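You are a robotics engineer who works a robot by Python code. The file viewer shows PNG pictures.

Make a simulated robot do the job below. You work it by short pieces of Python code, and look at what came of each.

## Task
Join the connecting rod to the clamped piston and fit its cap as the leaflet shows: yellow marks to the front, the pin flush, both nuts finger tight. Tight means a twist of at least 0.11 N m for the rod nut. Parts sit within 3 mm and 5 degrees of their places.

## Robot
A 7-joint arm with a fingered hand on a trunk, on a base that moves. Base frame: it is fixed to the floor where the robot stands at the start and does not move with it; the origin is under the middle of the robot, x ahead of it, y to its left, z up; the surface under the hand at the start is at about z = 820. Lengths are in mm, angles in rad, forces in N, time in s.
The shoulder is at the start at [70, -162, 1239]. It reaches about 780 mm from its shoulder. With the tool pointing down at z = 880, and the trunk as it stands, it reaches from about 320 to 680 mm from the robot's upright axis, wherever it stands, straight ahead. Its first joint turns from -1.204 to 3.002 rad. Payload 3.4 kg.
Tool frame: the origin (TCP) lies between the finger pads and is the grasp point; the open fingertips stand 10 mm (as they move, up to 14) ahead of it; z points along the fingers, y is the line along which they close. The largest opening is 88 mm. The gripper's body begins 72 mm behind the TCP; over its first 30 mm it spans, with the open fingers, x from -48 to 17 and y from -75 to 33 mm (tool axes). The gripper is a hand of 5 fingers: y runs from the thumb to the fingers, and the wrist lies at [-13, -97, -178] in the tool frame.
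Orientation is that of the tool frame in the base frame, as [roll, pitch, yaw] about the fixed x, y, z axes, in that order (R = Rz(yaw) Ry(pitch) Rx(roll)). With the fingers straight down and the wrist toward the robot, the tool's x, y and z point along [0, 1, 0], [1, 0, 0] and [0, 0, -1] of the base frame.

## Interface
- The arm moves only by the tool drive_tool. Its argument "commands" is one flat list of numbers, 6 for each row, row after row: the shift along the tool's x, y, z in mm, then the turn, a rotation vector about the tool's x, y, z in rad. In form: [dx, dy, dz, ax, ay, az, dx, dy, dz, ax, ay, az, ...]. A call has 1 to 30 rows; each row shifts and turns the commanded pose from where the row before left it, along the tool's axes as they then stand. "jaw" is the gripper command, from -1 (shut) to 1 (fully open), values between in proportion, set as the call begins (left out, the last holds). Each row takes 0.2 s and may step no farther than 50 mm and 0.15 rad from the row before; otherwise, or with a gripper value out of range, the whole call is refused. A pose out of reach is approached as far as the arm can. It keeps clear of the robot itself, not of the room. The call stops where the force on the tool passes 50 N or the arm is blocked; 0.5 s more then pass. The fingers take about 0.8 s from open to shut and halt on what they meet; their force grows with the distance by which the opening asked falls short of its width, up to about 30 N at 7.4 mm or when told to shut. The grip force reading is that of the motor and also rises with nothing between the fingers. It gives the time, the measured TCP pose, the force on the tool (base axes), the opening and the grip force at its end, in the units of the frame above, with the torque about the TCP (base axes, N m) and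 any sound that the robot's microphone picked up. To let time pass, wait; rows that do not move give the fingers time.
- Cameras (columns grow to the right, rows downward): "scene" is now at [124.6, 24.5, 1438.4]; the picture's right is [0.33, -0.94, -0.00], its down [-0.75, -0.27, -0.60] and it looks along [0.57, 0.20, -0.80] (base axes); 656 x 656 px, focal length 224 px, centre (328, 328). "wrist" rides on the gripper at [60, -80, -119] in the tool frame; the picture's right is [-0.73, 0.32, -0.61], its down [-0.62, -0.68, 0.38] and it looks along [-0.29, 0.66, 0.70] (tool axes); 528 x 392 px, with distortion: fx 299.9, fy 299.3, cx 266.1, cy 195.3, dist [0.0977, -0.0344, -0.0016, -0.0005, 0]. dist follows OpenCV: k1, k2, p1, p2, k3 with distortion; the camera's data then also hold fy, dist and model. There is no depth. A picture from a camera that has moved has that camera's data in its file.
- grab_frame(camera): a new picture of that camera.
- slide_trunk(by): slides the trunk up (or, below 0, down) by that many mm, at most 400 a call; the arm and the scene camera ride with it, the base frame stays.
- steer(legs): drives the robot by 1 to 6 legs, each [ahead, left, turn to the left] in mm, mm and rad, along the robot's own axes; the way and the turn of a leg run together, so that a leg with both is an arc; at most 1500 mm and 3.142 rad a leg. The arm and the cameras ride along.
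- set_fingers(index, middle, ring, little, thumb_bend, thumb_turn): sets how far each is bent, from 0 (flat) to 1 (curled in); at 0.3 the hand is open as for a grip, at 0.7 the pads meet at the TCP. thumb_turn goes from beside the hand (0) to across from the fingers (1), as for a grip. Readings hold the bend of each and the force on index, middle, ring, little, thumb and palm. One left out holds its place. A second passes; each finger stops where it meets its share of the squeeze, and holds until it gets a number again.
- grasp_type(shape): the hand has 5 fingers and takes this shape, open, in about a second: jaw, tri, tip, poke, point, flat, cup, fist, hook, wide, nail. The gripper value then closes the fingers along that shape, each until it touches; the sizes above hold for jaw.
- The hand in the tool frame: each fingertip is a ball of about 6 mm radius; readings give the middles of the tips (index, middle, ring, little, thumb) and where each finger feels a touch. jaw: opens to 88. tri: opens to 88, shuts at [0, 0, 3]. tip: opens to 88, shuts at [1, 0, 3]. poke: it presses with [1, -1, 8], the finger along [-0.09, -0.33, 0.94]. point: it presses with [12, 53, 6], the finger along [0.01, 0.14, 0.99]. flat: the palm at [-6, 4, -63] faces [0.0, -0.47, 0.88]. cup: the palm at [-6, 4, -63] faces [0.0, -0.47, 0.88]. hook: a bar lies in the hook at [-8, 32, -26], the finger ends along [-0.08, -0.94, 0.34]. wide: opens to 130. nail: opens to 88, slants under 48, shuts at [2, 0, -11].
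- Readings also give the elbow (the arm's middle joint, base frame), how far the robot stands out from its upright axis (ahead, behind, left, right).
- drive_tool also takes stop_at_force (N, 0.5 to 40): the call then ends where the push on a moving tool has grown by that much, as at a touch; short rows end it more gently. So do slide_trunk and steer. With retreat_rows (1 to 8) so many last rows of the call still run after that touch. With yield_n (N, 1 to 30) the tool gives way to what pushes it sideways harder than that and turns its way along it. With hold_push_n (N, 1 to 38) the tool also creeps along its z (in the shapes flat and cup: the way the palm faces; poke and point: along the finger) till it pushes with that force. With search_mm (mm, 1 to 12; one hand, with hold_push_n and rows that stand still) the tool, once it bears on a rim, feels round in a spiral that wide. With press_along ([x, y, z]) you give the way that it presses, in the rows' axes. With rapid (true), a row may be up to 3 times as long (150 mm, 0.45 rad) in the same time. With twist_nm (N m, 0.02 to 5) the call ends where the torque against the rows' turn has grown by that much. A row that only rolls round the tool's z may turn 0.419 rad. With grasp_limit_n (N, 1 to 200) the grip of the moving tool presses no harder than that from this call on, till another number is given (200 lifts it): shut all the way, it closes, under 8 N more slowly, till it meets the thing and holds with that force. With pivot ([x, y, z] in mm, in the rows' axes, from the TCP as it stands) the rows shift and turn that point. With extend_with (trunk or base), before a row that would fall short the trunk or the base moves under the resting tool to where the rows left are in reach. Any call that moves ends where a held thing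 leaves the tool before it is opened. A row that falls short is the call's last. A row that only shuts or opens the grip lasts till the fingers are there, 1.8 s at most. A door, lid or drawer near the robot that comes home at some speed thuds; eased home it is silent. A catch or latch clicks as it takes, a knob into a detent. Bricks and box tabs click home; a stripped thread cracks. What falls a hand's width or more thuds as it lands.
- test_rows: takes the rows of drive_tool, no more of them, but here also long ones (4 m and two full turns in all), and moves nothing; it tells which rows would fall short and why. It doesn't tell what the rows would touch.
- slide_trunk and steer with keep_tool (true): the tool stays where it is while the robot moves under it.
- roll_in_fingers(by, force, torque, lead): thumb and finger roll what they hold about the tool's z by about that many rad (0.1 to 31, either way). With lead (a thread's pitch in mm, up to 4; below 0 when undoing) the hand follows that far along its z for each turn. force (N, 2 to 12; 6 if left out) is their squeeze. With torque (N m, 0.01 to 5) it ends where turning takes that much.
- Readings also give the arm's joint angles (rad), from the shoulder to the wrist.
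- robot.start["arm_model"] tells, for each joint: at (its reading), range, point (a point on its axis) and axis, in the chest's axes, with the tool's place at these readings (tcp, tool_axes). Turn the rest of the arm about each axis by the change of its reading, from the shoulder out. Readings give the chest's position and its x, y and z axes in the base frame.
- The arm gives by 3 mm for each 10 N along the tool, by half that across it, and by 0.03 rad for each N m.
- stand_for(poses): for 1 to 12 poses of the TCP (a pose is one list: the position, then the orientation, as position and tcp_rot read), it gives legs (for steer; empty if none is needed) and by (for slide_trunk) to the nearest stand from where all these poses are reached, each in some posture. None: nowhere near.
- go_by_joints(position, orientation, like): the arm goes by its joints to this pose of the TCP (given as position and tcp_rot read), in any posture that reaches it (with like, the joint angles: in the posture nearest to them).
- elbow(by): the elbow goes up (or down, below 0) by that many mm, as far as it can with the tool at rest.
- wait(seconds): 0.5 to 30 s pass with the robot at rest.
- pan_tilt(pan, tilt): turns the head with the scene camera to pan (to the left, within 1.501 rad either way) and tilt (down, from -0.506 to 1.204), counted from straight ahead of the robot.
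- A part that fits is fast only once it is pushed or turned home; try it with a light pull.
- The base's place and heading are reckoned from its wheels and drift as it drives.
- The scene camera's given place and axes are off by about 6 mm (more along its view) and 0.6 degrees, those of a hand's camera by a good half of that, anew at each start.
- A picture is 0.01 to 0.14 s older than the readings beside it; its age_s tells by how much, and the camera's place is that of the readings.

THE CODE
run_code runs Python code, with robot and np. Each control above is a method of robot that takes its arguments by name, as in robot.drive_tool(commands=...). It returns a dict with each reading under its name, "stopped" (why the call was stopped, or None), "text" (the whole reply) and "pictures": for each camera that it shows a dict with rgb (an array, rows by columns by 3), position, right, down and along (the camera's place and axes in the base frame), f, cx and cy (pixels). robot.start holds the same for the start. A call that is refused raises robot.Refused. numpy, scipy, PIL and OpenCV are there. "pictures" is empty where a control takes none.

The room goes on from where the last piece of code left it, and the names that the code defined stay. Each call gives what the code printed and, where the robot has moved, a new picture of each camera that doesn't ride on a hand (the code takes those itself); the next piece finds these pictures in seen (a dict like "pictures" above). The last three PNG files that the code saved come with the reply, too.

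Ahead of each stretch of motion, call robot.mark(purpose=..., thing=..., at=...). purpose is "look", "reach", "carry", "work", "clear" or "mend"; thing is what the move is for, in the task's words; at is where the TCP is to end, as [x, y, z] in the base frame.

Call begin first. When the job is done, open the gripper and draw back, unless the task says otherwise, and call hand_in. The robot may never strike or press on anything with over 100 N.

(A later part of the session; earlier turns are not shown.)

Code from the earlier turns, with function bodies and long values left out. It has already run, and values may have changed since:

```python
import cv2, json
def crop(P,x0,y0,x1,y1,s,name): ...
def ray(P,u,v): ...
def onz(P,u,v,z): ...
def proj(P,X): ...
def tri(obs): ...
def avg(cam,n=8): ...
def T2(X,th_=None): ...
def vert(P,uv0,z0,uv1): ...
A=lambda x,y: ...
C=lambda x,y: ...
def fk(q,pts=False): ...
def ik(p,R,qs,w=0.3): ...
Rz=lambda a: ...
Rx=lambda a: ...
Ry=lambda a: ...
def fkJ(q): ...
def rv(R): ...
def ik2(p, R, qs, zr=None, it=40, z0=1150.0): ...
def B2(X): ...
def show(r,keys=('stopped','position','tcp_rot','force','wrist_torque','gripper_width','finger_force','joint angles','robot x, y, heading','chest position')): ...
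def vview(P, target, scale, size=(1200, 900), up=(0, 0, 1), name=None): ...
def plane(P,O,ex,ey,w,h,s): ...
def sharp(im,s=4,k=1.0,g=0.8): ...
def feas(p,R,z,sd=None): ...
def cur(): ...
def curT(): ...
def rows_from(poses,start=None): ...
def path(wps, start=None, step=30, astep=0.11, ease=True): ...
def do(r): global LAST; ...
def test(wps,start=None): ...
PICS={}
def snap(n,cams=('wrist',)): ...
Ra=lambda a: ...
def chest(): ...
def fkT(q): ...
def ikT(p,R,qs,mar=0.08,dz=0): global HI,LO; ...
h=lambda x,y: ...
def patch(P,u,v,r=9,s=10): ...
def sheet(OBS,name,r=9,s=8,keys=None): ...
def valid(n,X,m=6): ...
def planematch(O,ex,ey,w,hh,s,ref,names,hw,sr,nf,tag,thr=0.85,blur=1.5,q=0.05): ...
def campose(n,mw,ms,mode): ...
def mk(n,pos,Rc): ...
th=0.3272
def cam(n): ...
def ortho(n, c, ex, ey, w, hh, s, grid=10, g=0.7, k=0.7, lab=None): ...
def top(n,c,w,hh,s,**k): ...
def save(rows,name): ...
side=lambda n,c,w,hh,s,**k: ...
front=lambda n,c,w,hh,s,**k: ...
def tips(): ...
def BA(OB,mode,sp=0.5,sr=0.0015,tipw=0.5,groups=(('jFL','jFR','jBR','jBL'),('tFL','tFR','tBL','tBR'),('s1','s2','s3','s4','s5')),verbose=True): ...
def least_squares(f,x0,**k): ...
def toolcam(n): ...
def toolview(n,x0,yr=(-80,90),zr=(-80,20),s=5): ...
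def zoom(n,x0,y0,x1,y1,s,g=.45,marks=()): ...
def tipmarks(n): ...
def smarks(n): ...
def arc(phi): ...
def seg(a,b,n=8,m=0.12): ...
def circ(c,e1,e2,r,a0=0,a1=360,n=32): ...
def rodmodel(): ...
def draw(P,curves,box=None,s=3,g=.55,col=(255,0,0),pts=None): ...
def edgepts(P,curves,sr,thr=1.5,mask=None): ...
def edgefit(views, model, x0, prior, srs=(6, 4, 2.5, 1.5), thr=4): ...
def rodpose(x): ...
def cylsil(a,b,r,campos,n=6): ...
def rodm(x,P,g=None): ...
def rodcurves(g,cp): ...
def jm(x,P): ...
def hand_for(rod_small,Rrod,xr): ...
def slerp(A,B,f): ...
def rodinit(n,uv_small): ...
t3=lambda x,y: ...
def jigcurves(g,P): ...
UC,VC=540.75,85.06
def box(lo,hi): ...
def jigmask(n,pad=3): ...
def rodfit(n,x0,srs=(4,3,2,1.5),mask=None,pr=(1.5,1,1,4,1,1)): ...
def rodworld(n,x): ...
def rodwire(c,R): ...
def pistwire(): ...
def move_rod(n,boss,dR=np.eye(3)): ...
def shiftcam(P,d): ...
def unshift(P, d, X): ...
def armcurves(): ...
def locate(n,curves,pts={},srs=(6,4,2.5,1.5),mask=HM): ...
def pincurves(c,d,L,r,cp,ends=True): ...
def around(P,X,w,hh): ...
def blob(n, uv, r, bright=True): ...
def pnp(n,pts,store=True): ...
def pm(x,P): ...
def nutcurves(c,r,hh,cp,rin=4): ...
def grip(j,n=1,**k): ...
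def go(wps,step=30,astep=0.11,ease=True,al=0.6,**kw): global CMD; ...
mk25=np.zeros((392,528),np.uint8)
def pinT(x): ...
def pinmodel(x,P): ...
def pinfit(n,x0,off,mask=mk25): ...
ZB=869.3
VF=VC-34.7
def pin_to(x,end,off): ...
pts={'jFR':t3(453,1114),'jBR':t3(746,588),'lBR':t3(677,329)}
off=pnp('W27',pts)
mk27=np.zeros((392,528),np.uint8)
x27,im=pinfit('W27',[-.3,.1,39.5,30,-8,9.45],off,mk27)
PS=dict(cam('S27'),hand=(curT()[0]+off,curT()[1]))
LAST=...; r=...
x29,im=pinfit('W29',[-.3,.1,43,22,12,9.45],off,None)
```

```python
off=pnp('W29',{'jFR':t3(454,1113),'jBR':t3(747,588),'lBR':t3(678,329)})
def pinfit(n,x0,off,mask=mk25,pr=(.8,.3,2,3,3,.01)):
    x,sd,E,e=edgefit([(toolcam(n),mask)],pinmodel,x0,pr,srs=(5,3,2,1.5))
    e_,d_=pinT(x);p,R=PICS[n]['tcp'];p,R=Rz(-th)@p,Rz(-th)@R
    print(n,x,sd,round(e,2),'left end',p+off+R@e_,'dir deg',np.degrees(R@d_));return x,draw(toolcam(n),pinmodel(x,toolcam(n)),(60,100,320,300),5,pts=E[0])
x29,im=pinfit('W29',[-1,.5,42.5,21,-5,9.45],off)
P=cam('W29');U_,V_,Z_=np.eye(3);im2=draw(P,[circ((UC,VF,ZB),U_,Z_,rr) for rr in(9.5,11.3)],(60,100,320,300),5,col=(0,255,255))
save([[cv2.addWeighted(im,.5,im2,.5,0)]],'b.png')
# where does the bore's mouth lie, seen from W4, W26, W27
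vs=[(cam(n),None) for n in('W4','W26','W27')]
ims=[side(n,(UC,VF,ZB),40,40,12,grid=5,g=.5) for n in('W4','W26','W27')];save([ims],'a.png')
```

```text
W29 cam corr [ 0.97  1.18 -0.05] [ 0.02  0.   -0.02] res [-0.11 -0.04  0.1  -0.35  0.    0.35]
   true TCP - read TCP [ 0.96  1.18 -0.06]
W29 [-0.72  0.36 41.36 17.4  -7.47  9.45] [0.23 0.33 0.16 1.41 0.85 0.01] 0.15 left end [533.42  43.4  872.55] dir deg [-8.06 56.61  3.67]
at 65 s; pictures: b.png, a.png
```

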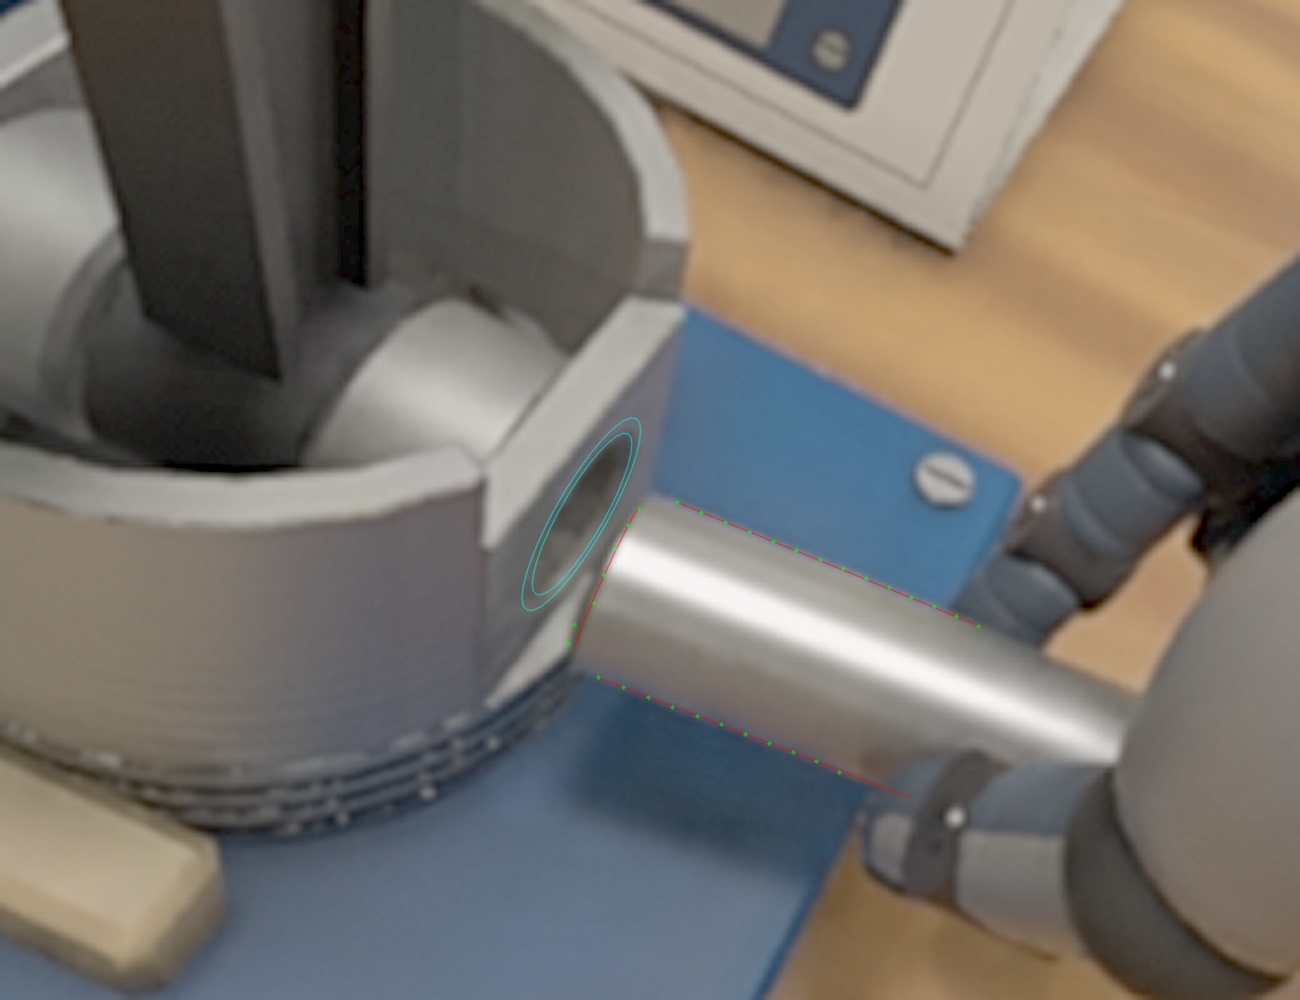

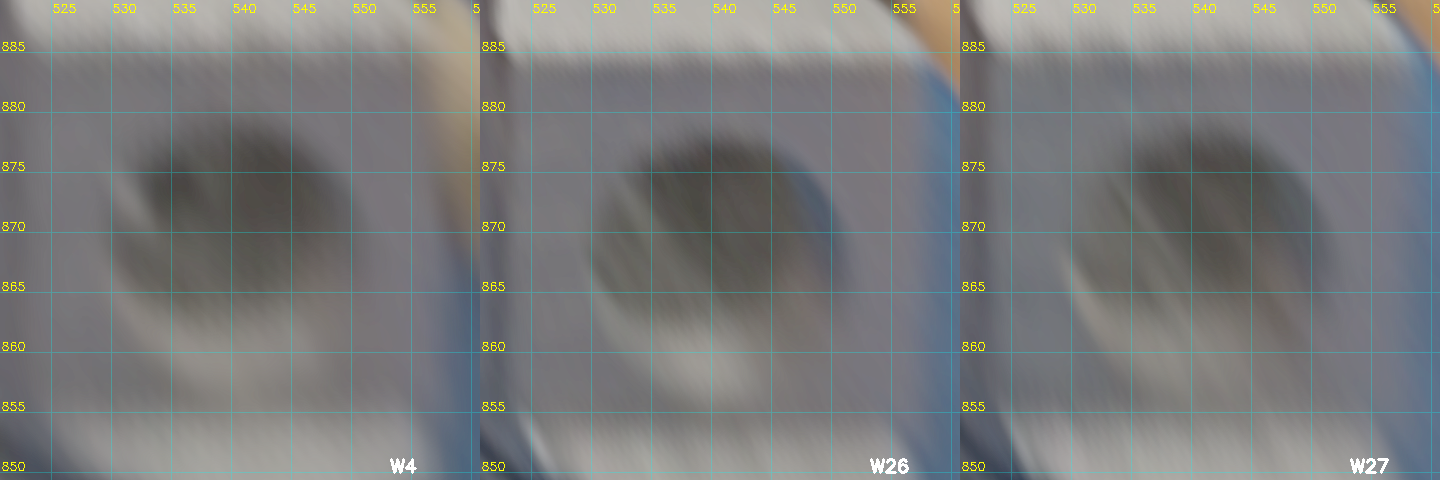

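```python
ZB=868.4
def refit_fixed(n,x0,off,pitch):
    x0=np.array(x0,float);x0[3]=pitch
    return pinfit(n,x0,off,pr=(.8,.3,2,.01,3,.01))
x29,im=refit_fixed('W29',x29,off,20.3)
CMD=None
w=pin_to(x29,(540.6,VF-3.5,ZB),off);print(w[0])
r=go([w],step=3,astep=0.035);print(r['fingertips']);snap('30',('wrist',))
crop(PICS['W30'],0,0,528,392,3,'a.png')
x30,im=pinfit('W30',x29,off);save([[im]],'b.png')
save([[top('W30',(540,25,835),110,90,8)]],'c.png')
```

```text
W29 [-0.94 -0.13 41.25 20.3  -5.89  9.46] [0.4  0.66 0.14 0.01 0.34 0.01] 0.17 left end [534.35  43.33 870.96] dir deg [-6.48 56.92  0.83]
[540.58   4.39 868.33]
stop: None | pos [542.91   5.93 867.4 ] rot(deg vs down) [20.56 -0.78 -5.07] | F [-0.22 -0.03 -1.9 ] T [-0.03 -0.01  0.01] | w 11.5 gf 15.5 [14.0, 0.1, 0.0, 0.0, 14.1, 0.1] | q [1.588, 0.937, -1.984, 2.053, -2.478, 0.803, -1.379] chest z 1134.7 t 66.3
    touch : [[1.7, 8.0, 3.5], None, None, None, [1.1, -10.1, 1.5]]
    joints allow a turn about the tool's z of : [2.443, -1.571]
[[1.4, 10.7, 3.8], [-6.6, -2.0, -49.3], [-21.1, -2.7, -54.1], [-31.7, -5.0, -58.5], [1.2, -13.9, 2.4]]
W30 [-1.01 -0.16 41.96 17.58 -5.95  9.46] [0.21 0.29 0.13 1.3  0.81 0.01] 0.09 left end [542.44  49.05 869.61] dir deg [-0.56 57.22  2.9 ]
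at 66 s; pictures: scene, a.png, b.png, c.png
```

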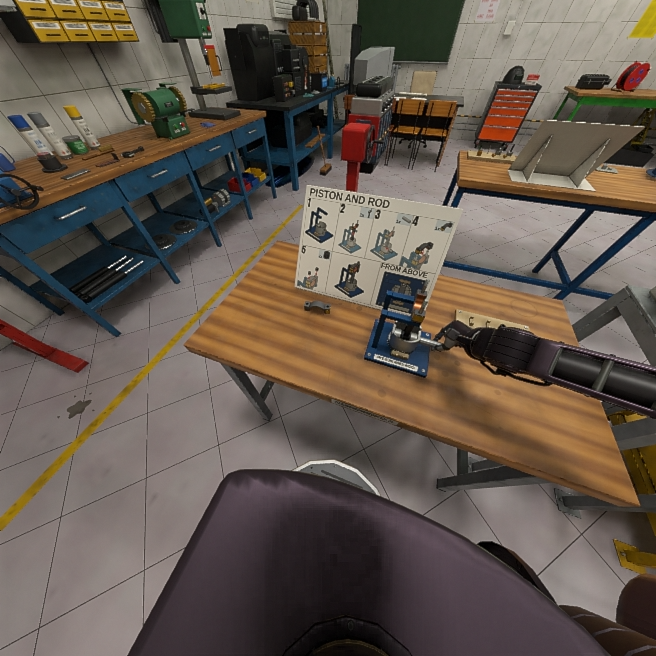

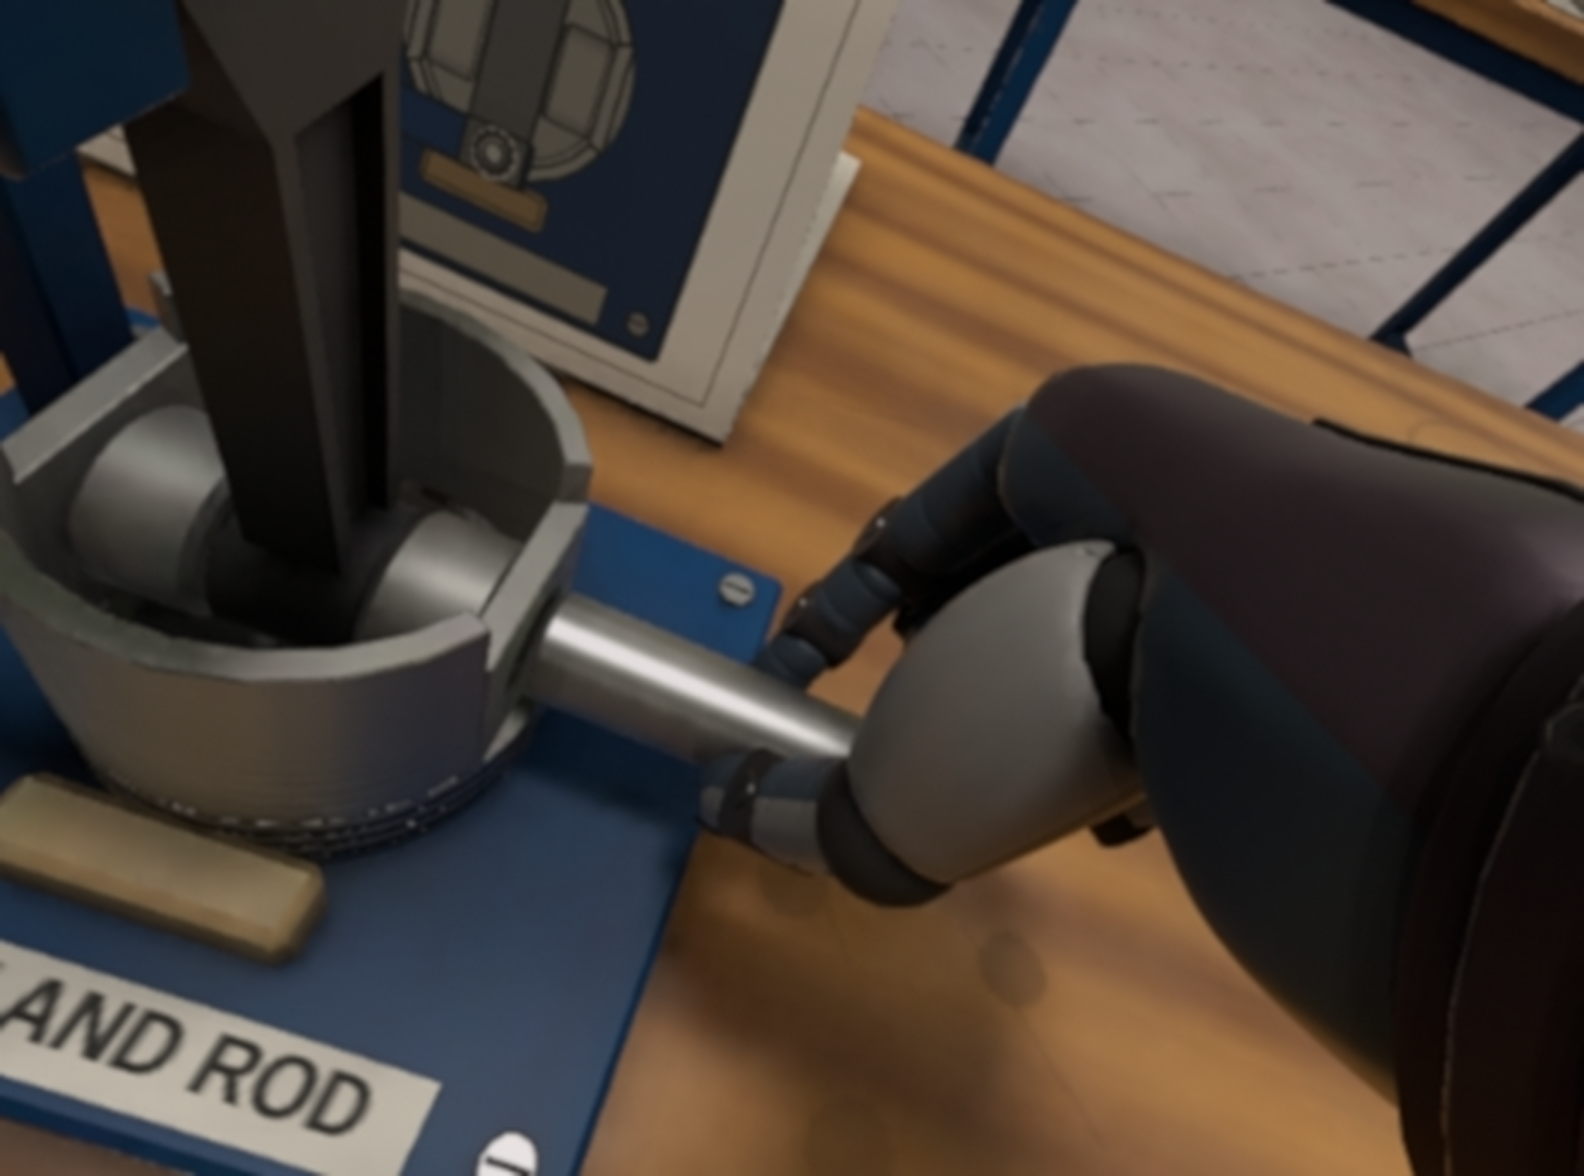

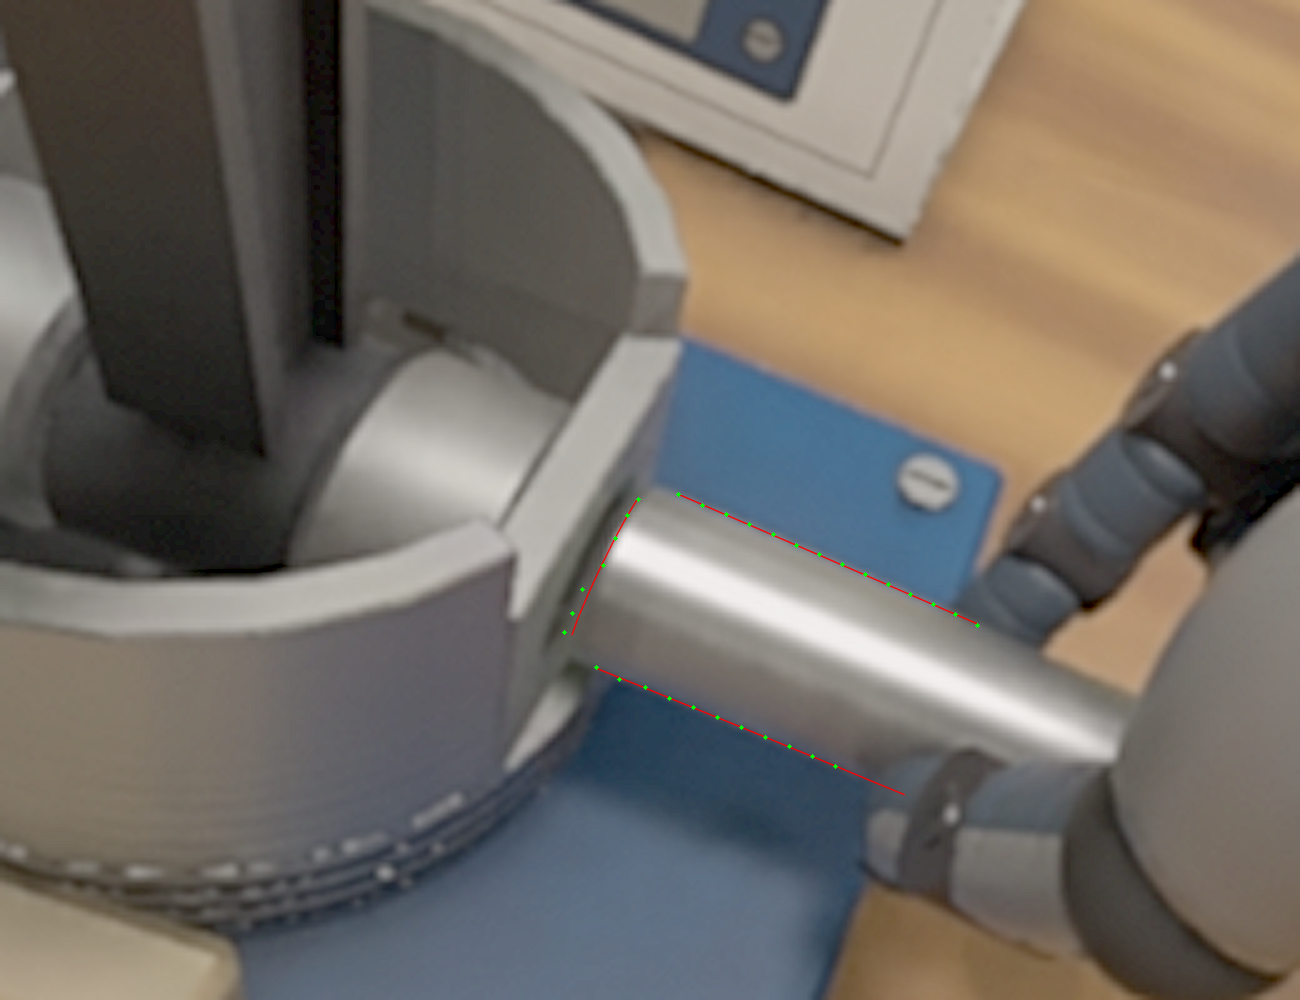

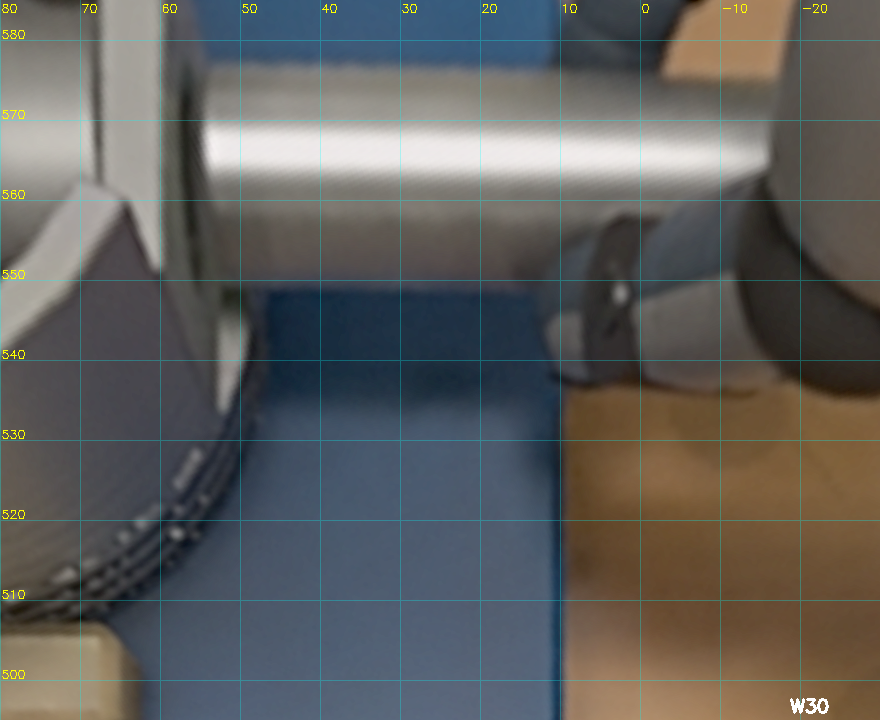

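```python
off=pnp('W30',{'jBR':t3(736.5,589.5),'lBR':t3(637,324),'s2':t3(1011,969),'jFR':t3(507,1166)})
x30,im=refit_fixed('W30',x30,off,19.5)
P=cam('W30');im2=draw(P,[circ((540.6,VF,ZB),U_,Z_,rr) for rr in(9.45,11)]+[seg((525,VF+s,885.5),(556,VF+s,885.5),2,0) for s in(0,5.7)],(60,100,320,300),5,col=(0,255,255))
save([[cv2.addWeighted(im,.5,im2,.5,0)]],'b.png')
```

```text
W30 cam corr [-0.91  0.59  0.44] [ 0.02  0.   -0.01] res [ 0.35 -0.21  0.14  0.2  -0.16 -0.39 -0.21  0.28]
   true TCP - read TCP [-0.92  0.61  0.43]
W30 [-1.11 -0.34 41.88 19.5  -4.8   9.46] [0.23 0.32 0.12 0.01 0.32 0.01] 0.13 left end [541.3   48.39 868.89] dir deg [ 0.58 57.28  1.01]
at 66 s; pictures: b.png
```

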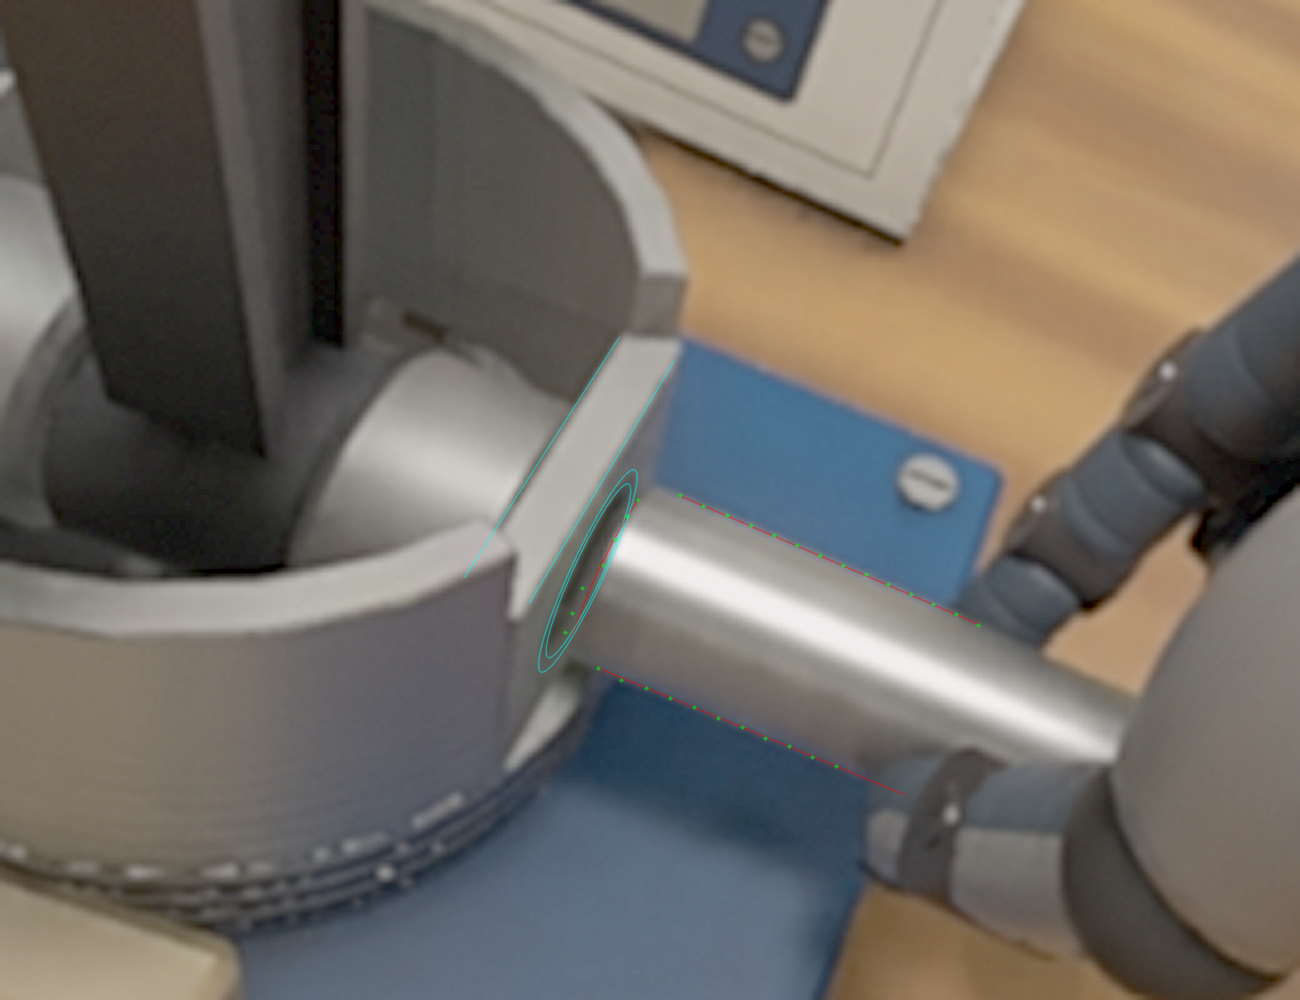

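```python
p,R=curT();CMD=None
robot.mark(purpose='work',thing='pin',at=B2(p+[-.7,33,0]).tolist())
r=go([(p+[-.7,4,0],R),(p+[-.7,18,0],R)],step=3,stop_at_force=6);print(r['fingertips'])
if r['stopped'] is None:
    r=go([(p+[-.7,33,0],R)],step=3,stop_at_force=7,al=1);print(r['fingertips'])
snap('31',('wrist',));crop(PICS['W31'],0,0,528,392,3,'a.png')
```

```text
stop: stopped in row 5: the force on the tool changed by as much as was asked; the commanded pose now lies on the row's line, as far along as the tool got | pos [541.02   8.15 869.3 ] rot(deg vs down) [20.51 -0.75 -5.23] | F [ 0.08 -2.88 -0.8 ] T [-0.04  0.    0.  ] | w 11.8 gf 14.3 [14.6, 0.0, 0.1, 0.0, 14.2, 0.0] | q [1.587, 0.932, -1.979, 2.059, -2.48, 0.815, -1.374] chest z 1136.6 t 67.7
    touch : [[1.1, 8.0, 3.2], None, None, None, [2.7, -9.6, 2.0]]
    joints allow a turn about the tool's z of : [2.443, -1.571]
    stopped in row 5 : the force on the tool changed by as much as was asked; the commanded pose now lies on the row's line, as far along as the tool got
[[0.0, 10.7, 3.2], [-6.6, -2.0, -49.3], [-21.1, -2.7, -54.1], [-31.7, -5.0, -58.5], [2.5, -14.9, 2.1]]
at 68 s; pictures: scene, a.png
```

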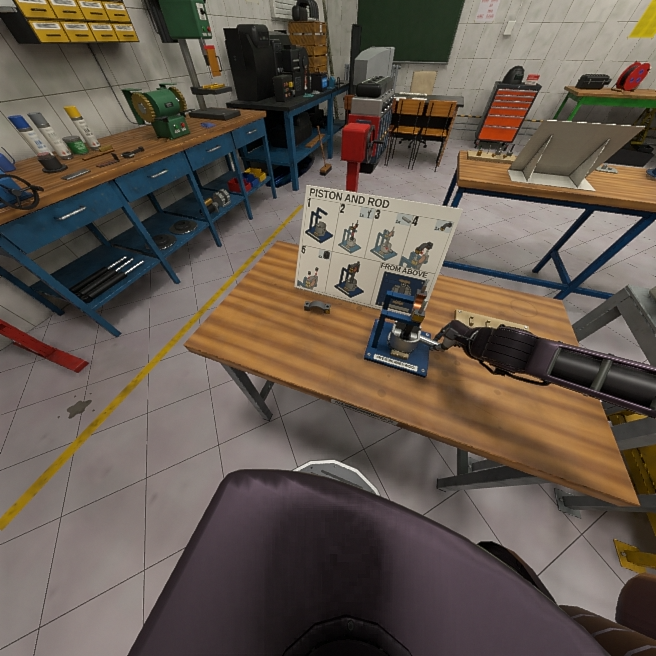

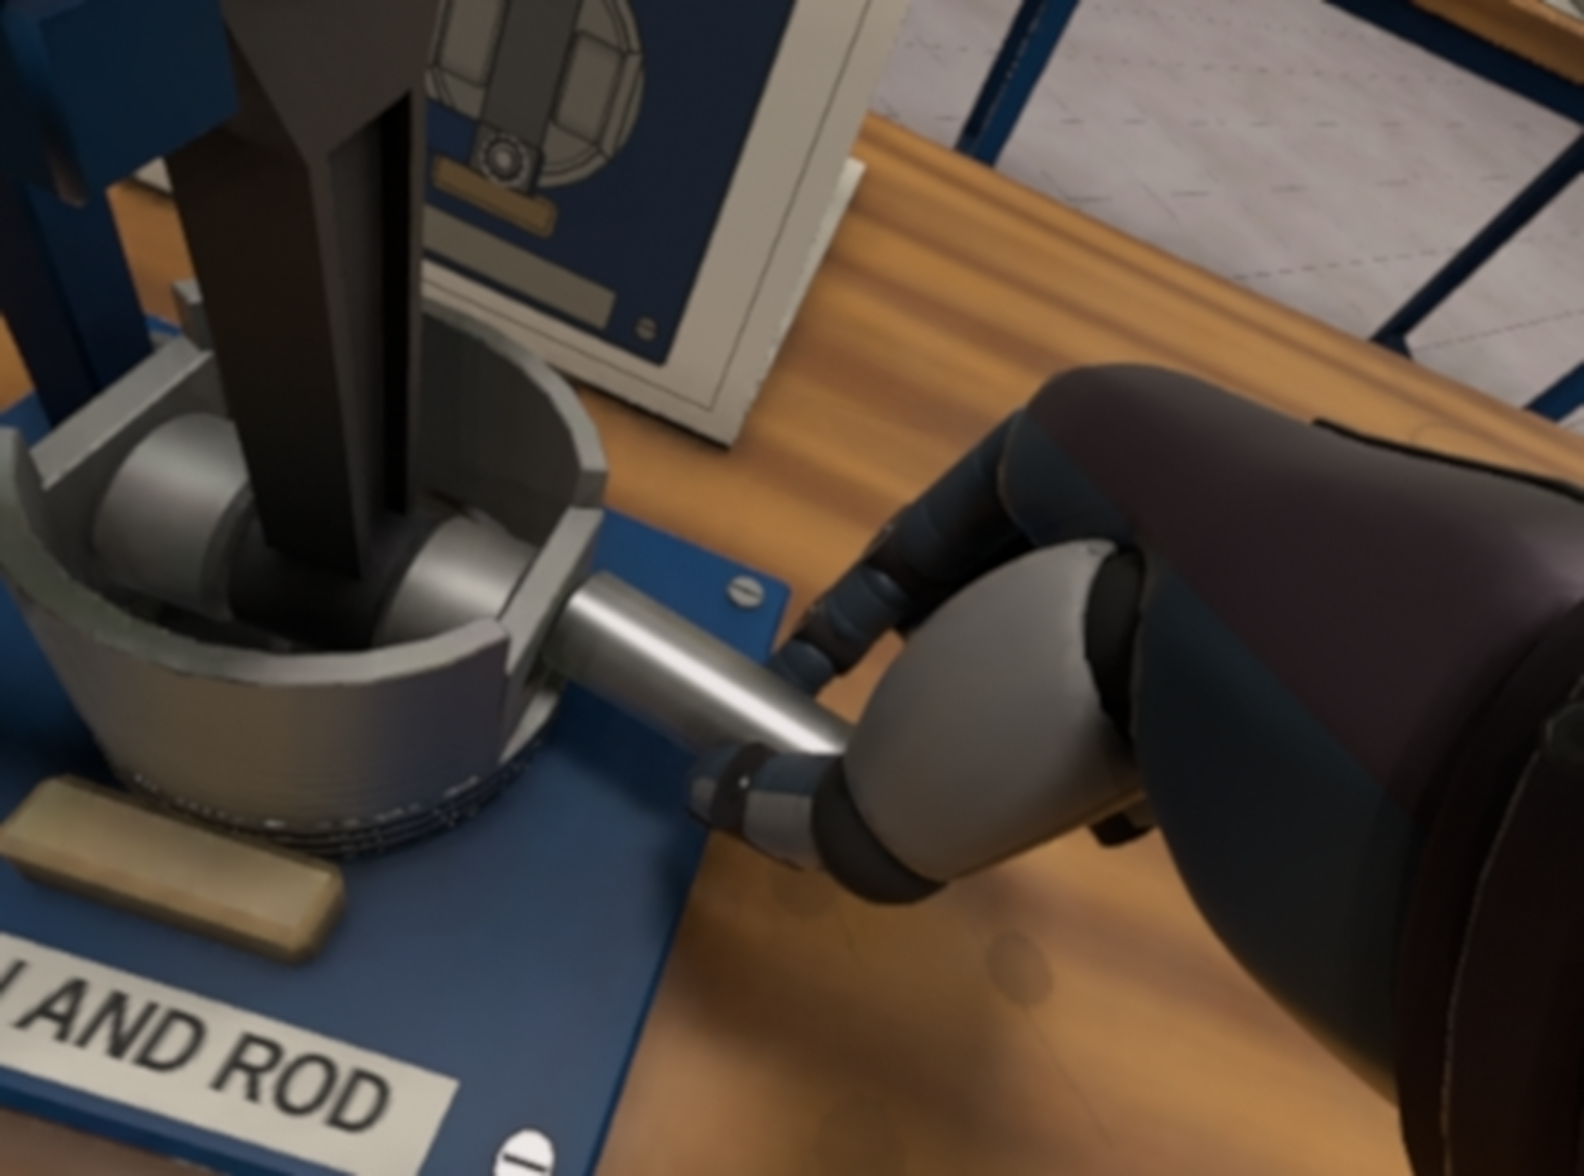

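```python
off=pnp('W31',{'jBR':t3(744.5,592),'lBR':t3(646,328),'s2':t3(1021,968),'jFR':t3(525,1162)})
x31,im=pinfit('W31',[-1.3,-.3,41.5,19,4,9.45],off)
P=cam('W31');im2=draw(P,[circ((540.6,VF,ZB),U_,Z_,rr) for rr in(9.45,11)]+[seg((525,VF+s,885.5),(556,VF+s,885.5),2,0) for s in(0,5.7)],(60,100,320,300),5,col=(0,255,255))
save([[cv2.addWeighted(im,.5,im2,.5,0)]],'b.png');save([[top('W31',(540,25,835),110,90,8)]],'c.png')
```

```text
W31 cam corr [-0.33  0.38 -0.59] [ 0.1  -0.03  0.07] res [ 0.76 -0.32 -0.06  0.13 -0.71 -0.42  0.03  0.43]
   true TCP - read TCP [-0.23  0.71 -0.58]
W31 [-1.28 -0.34 40.88 18.12  4.88  9.45] [0.25 0.29 0.15 1.28 0.96 0.01] 0.11 left end [546.53  49.1  870.69] dir deg [ 9.85 56.4   2.31]
at 68 s; pictures: b.png, c.png
```

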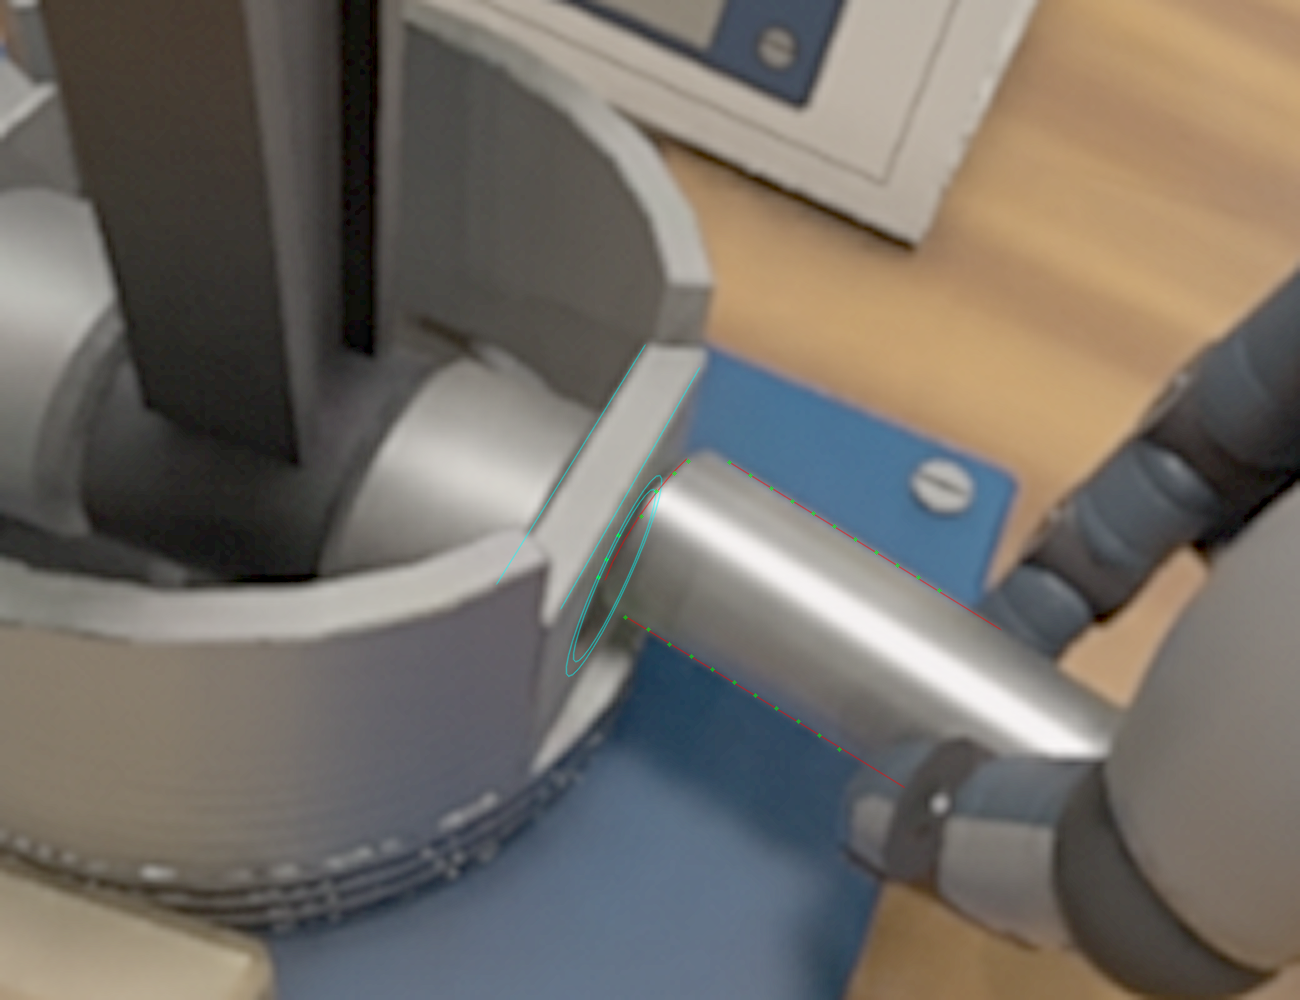

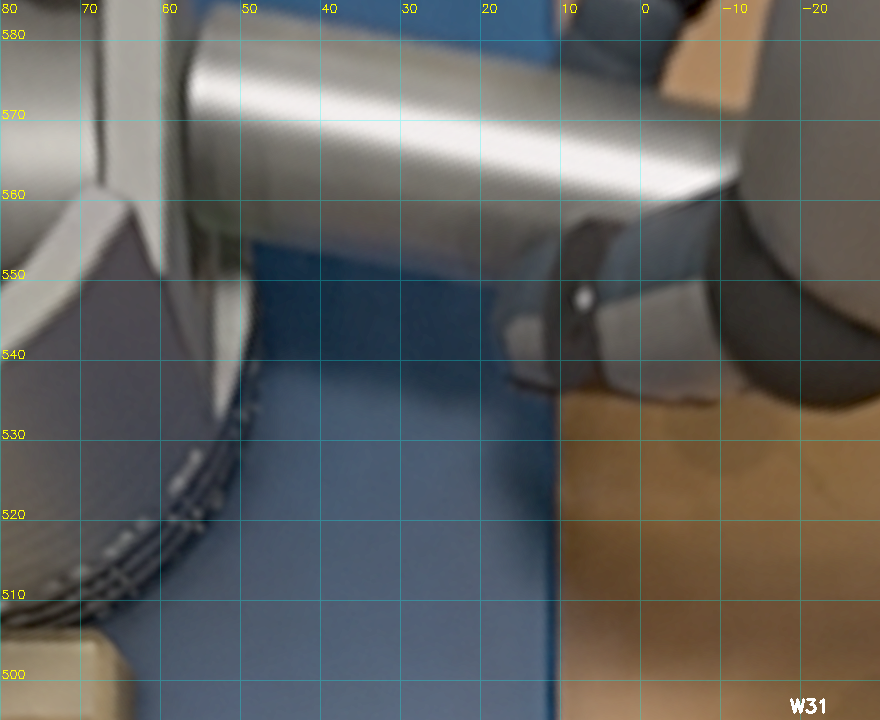

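```python
import inspect
print(curT()); print(tips())
print({k:v for k,v in LAST.items() if k not in('pictures','text')})
```

```text
(array([541.02,   8.15, 869.3 ]), array([[ 0.09,  1.  ,  0.03],
       [ 0.93, -0.09,  0.35],
       [ 0.35, -0.  , -0.94]]))
[[551.77   8.29 866.27]
 [537.03 -15.04 913.17]
 [534.93 -30.17 912.59]
 [531.59 -41.38 913.  ]
 [526.46  12.58 868.26]]
{'stopped': "stopped in row 5: the force on the tool changed by as much as was asked; the commanded pose now lies on the row's line, as far along as the tool got", 'clock': 67.7, 'position': [509.7, 181.6, 869.3], 'tcp_rot': [-3.138, -0.358, 1.805], 'force': [1.0, -2.7, -0.8], 'wrist_torque': [-0.04, -0.01, 0.0], 'gripper_width': 11.8, 'finger_force': 14.3, 'shape': 'tip', 'bend': [0.64, 1.0, 1.0, 1.0, 0.62, 1.0], 'finger forces': [14.6, 0.0, 0.1, 0.0, 14.2, 0.0], 'fingertips': [[0.0, 10.7, 3.2], [-6.6, -2.0, -49.3], [-21.1, -2.7, -54.1], [-31.7, -5.0, -58.5], [2.5, -14.9, 2.1]], 'touch': [[1.1, 8.0, 3.2], None, None, None, [2.7, -9.6, 2.0]], 'joint angles': [1.587, 0.932, -1.979, 2.059, -2.48, 0.815, -1.374], 'elbow': [384.8, -150.1, 1125.0], "joints allow a turn about the tool's z of": [2.443, -1.571], 'trunk travel left (down, up)': [-622.0, 318.0], 'robot x, y, heading': [-3.4, 136.8, 0.329], 'stands out': [536.0, 261.0, 261.0, 467.0], 'chest position': [-2.7, 133.0, 1136.6], 'chest axes': [[0.9474, 0.3202, -0.0007], [-0.3202, 0.9474, 0.0025], [0.0015, -0.0021, 1.0]], 'head pan, tilt': [0.34, 0.922], 'stopped in row 5': "the force on the tool changed by as much as was asked; the commanded pose now lies on the row's line, as far along as the tool got"}
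at 68 s; pictures: none, as the robot has not moved
```

```python
snap('32',('wrist','scene'))
save([[zoom('W32',0,0,528,392,3)]],'a.png')
save([[zoom('S32',200,180,480,460,4)]],'b.png')
```

```text
at 68 s; pictures: a.png, b.png
```

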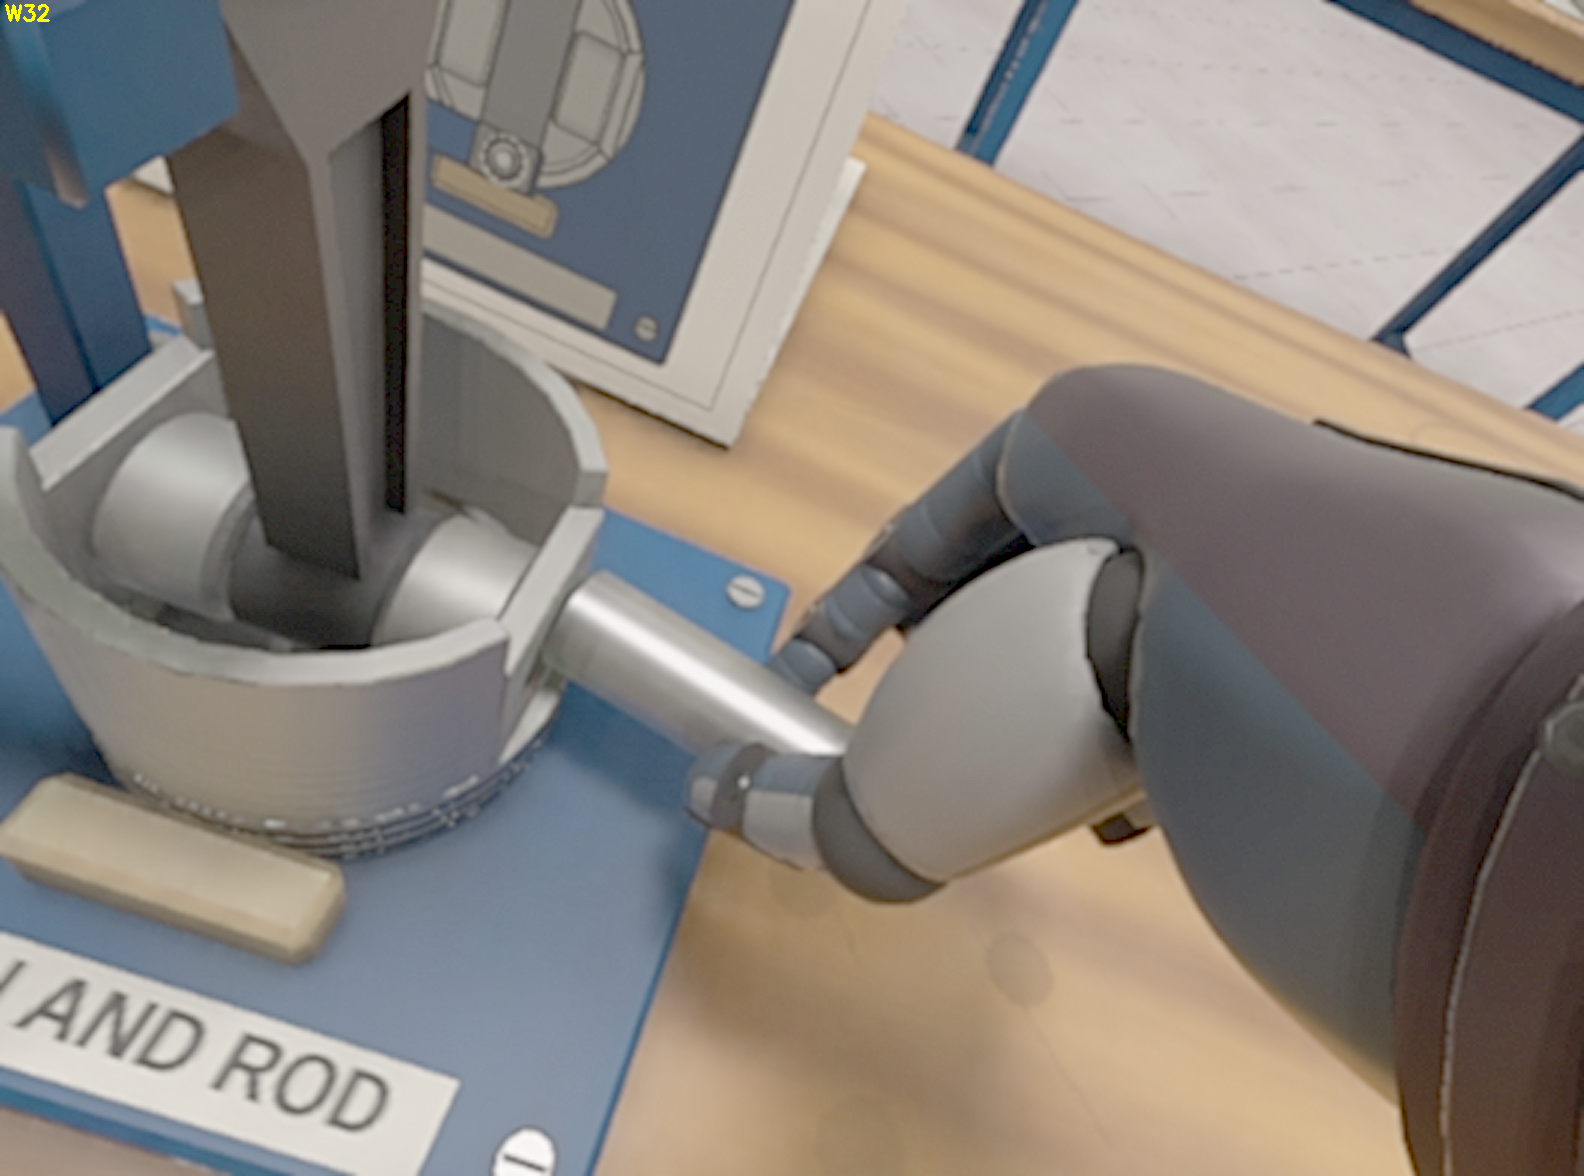

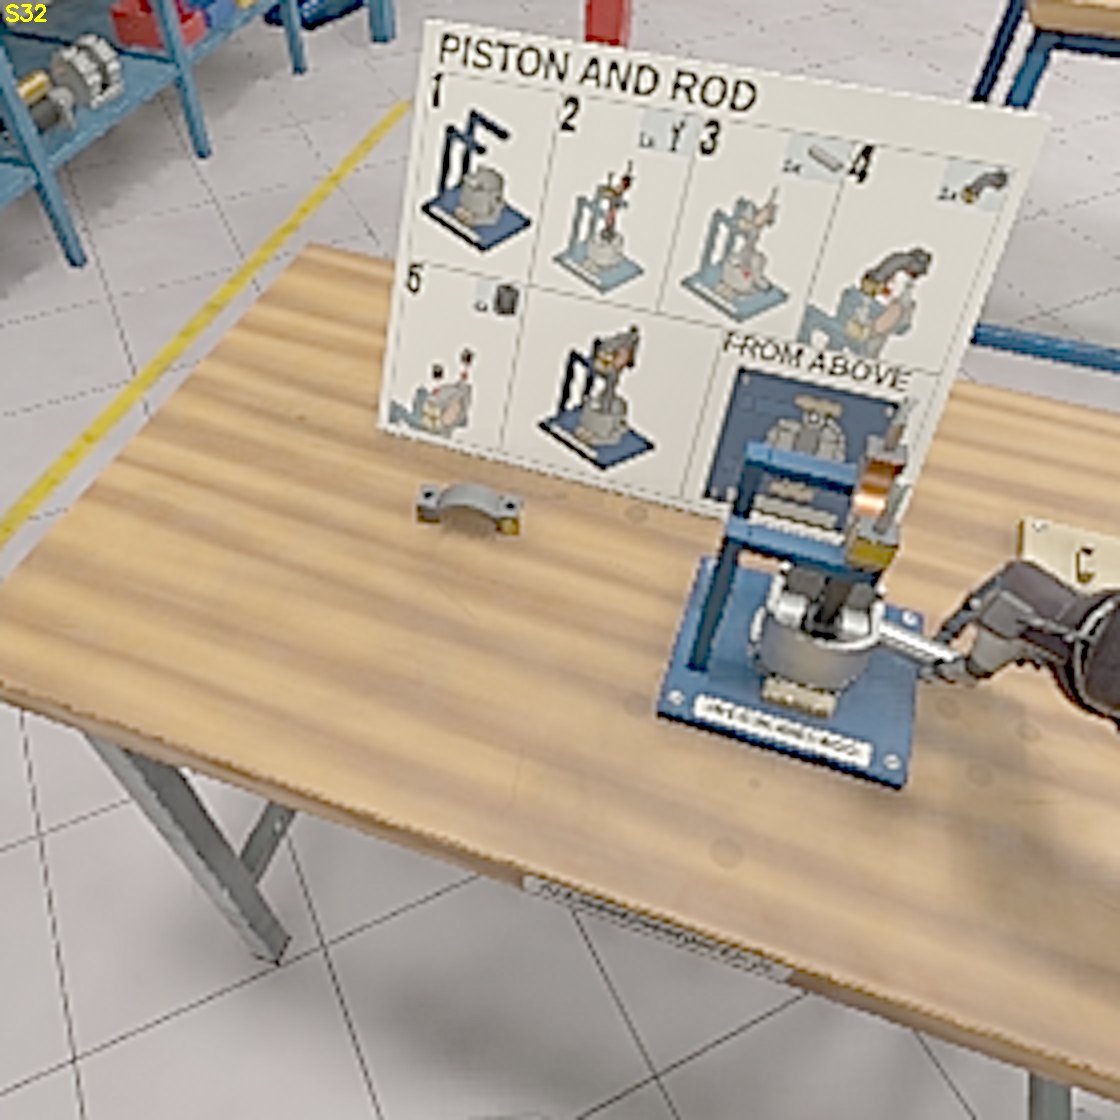

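```python
p,R=curT()
tgt=np.array([540.5,5.0,867.2])
robot.mark(purpose='mend',thing='pin',at=B2(tgt).tolist())
CMD=None
r=go([(p+[0,-2.5,0],R),(tgt,R)],step=2.5)
print(r['fingertips'],r['touch'])
snap('33',('wrist','scene'))
save([[zoom('W33',0,0,528,392,3)]],'a.png')
```

```text
stop: None | pos [541.46   7.58 866.1 ] rot(deg vs down) [20.5  -0.83 -5.08] | F [ 0.41 -0.98 -0.4 ] T [-0.    0.02  0.02] | w 10.7 gf 15.0 [13.9, 0.0, 0.0, 0.1, 13.5, 0.0] | q [1.578, 0.935, -1.979, 2.054, -2.487, 0.806, -1.374] chest z 1135.7 t 68.6
    touch : [[1.7, 8.5, 3.5], None, None, None, [1.5, -10.1, 2.4]]
    joints allow a turn about the tool's z of : [2.443, -1.571]
[[1.4, 12.4, 4.0], [-6.6, -2.0, -49.3], [-21.1, -2.7, -54.1], [-31.7, -5.0, -58.5], [1.8, -14.2, 1.5]] [[1.7, 8.5, 3.5], None, None, None, [1.5, -10.1, 2.4]]
at 69 s; pictures: scene, a.png
```

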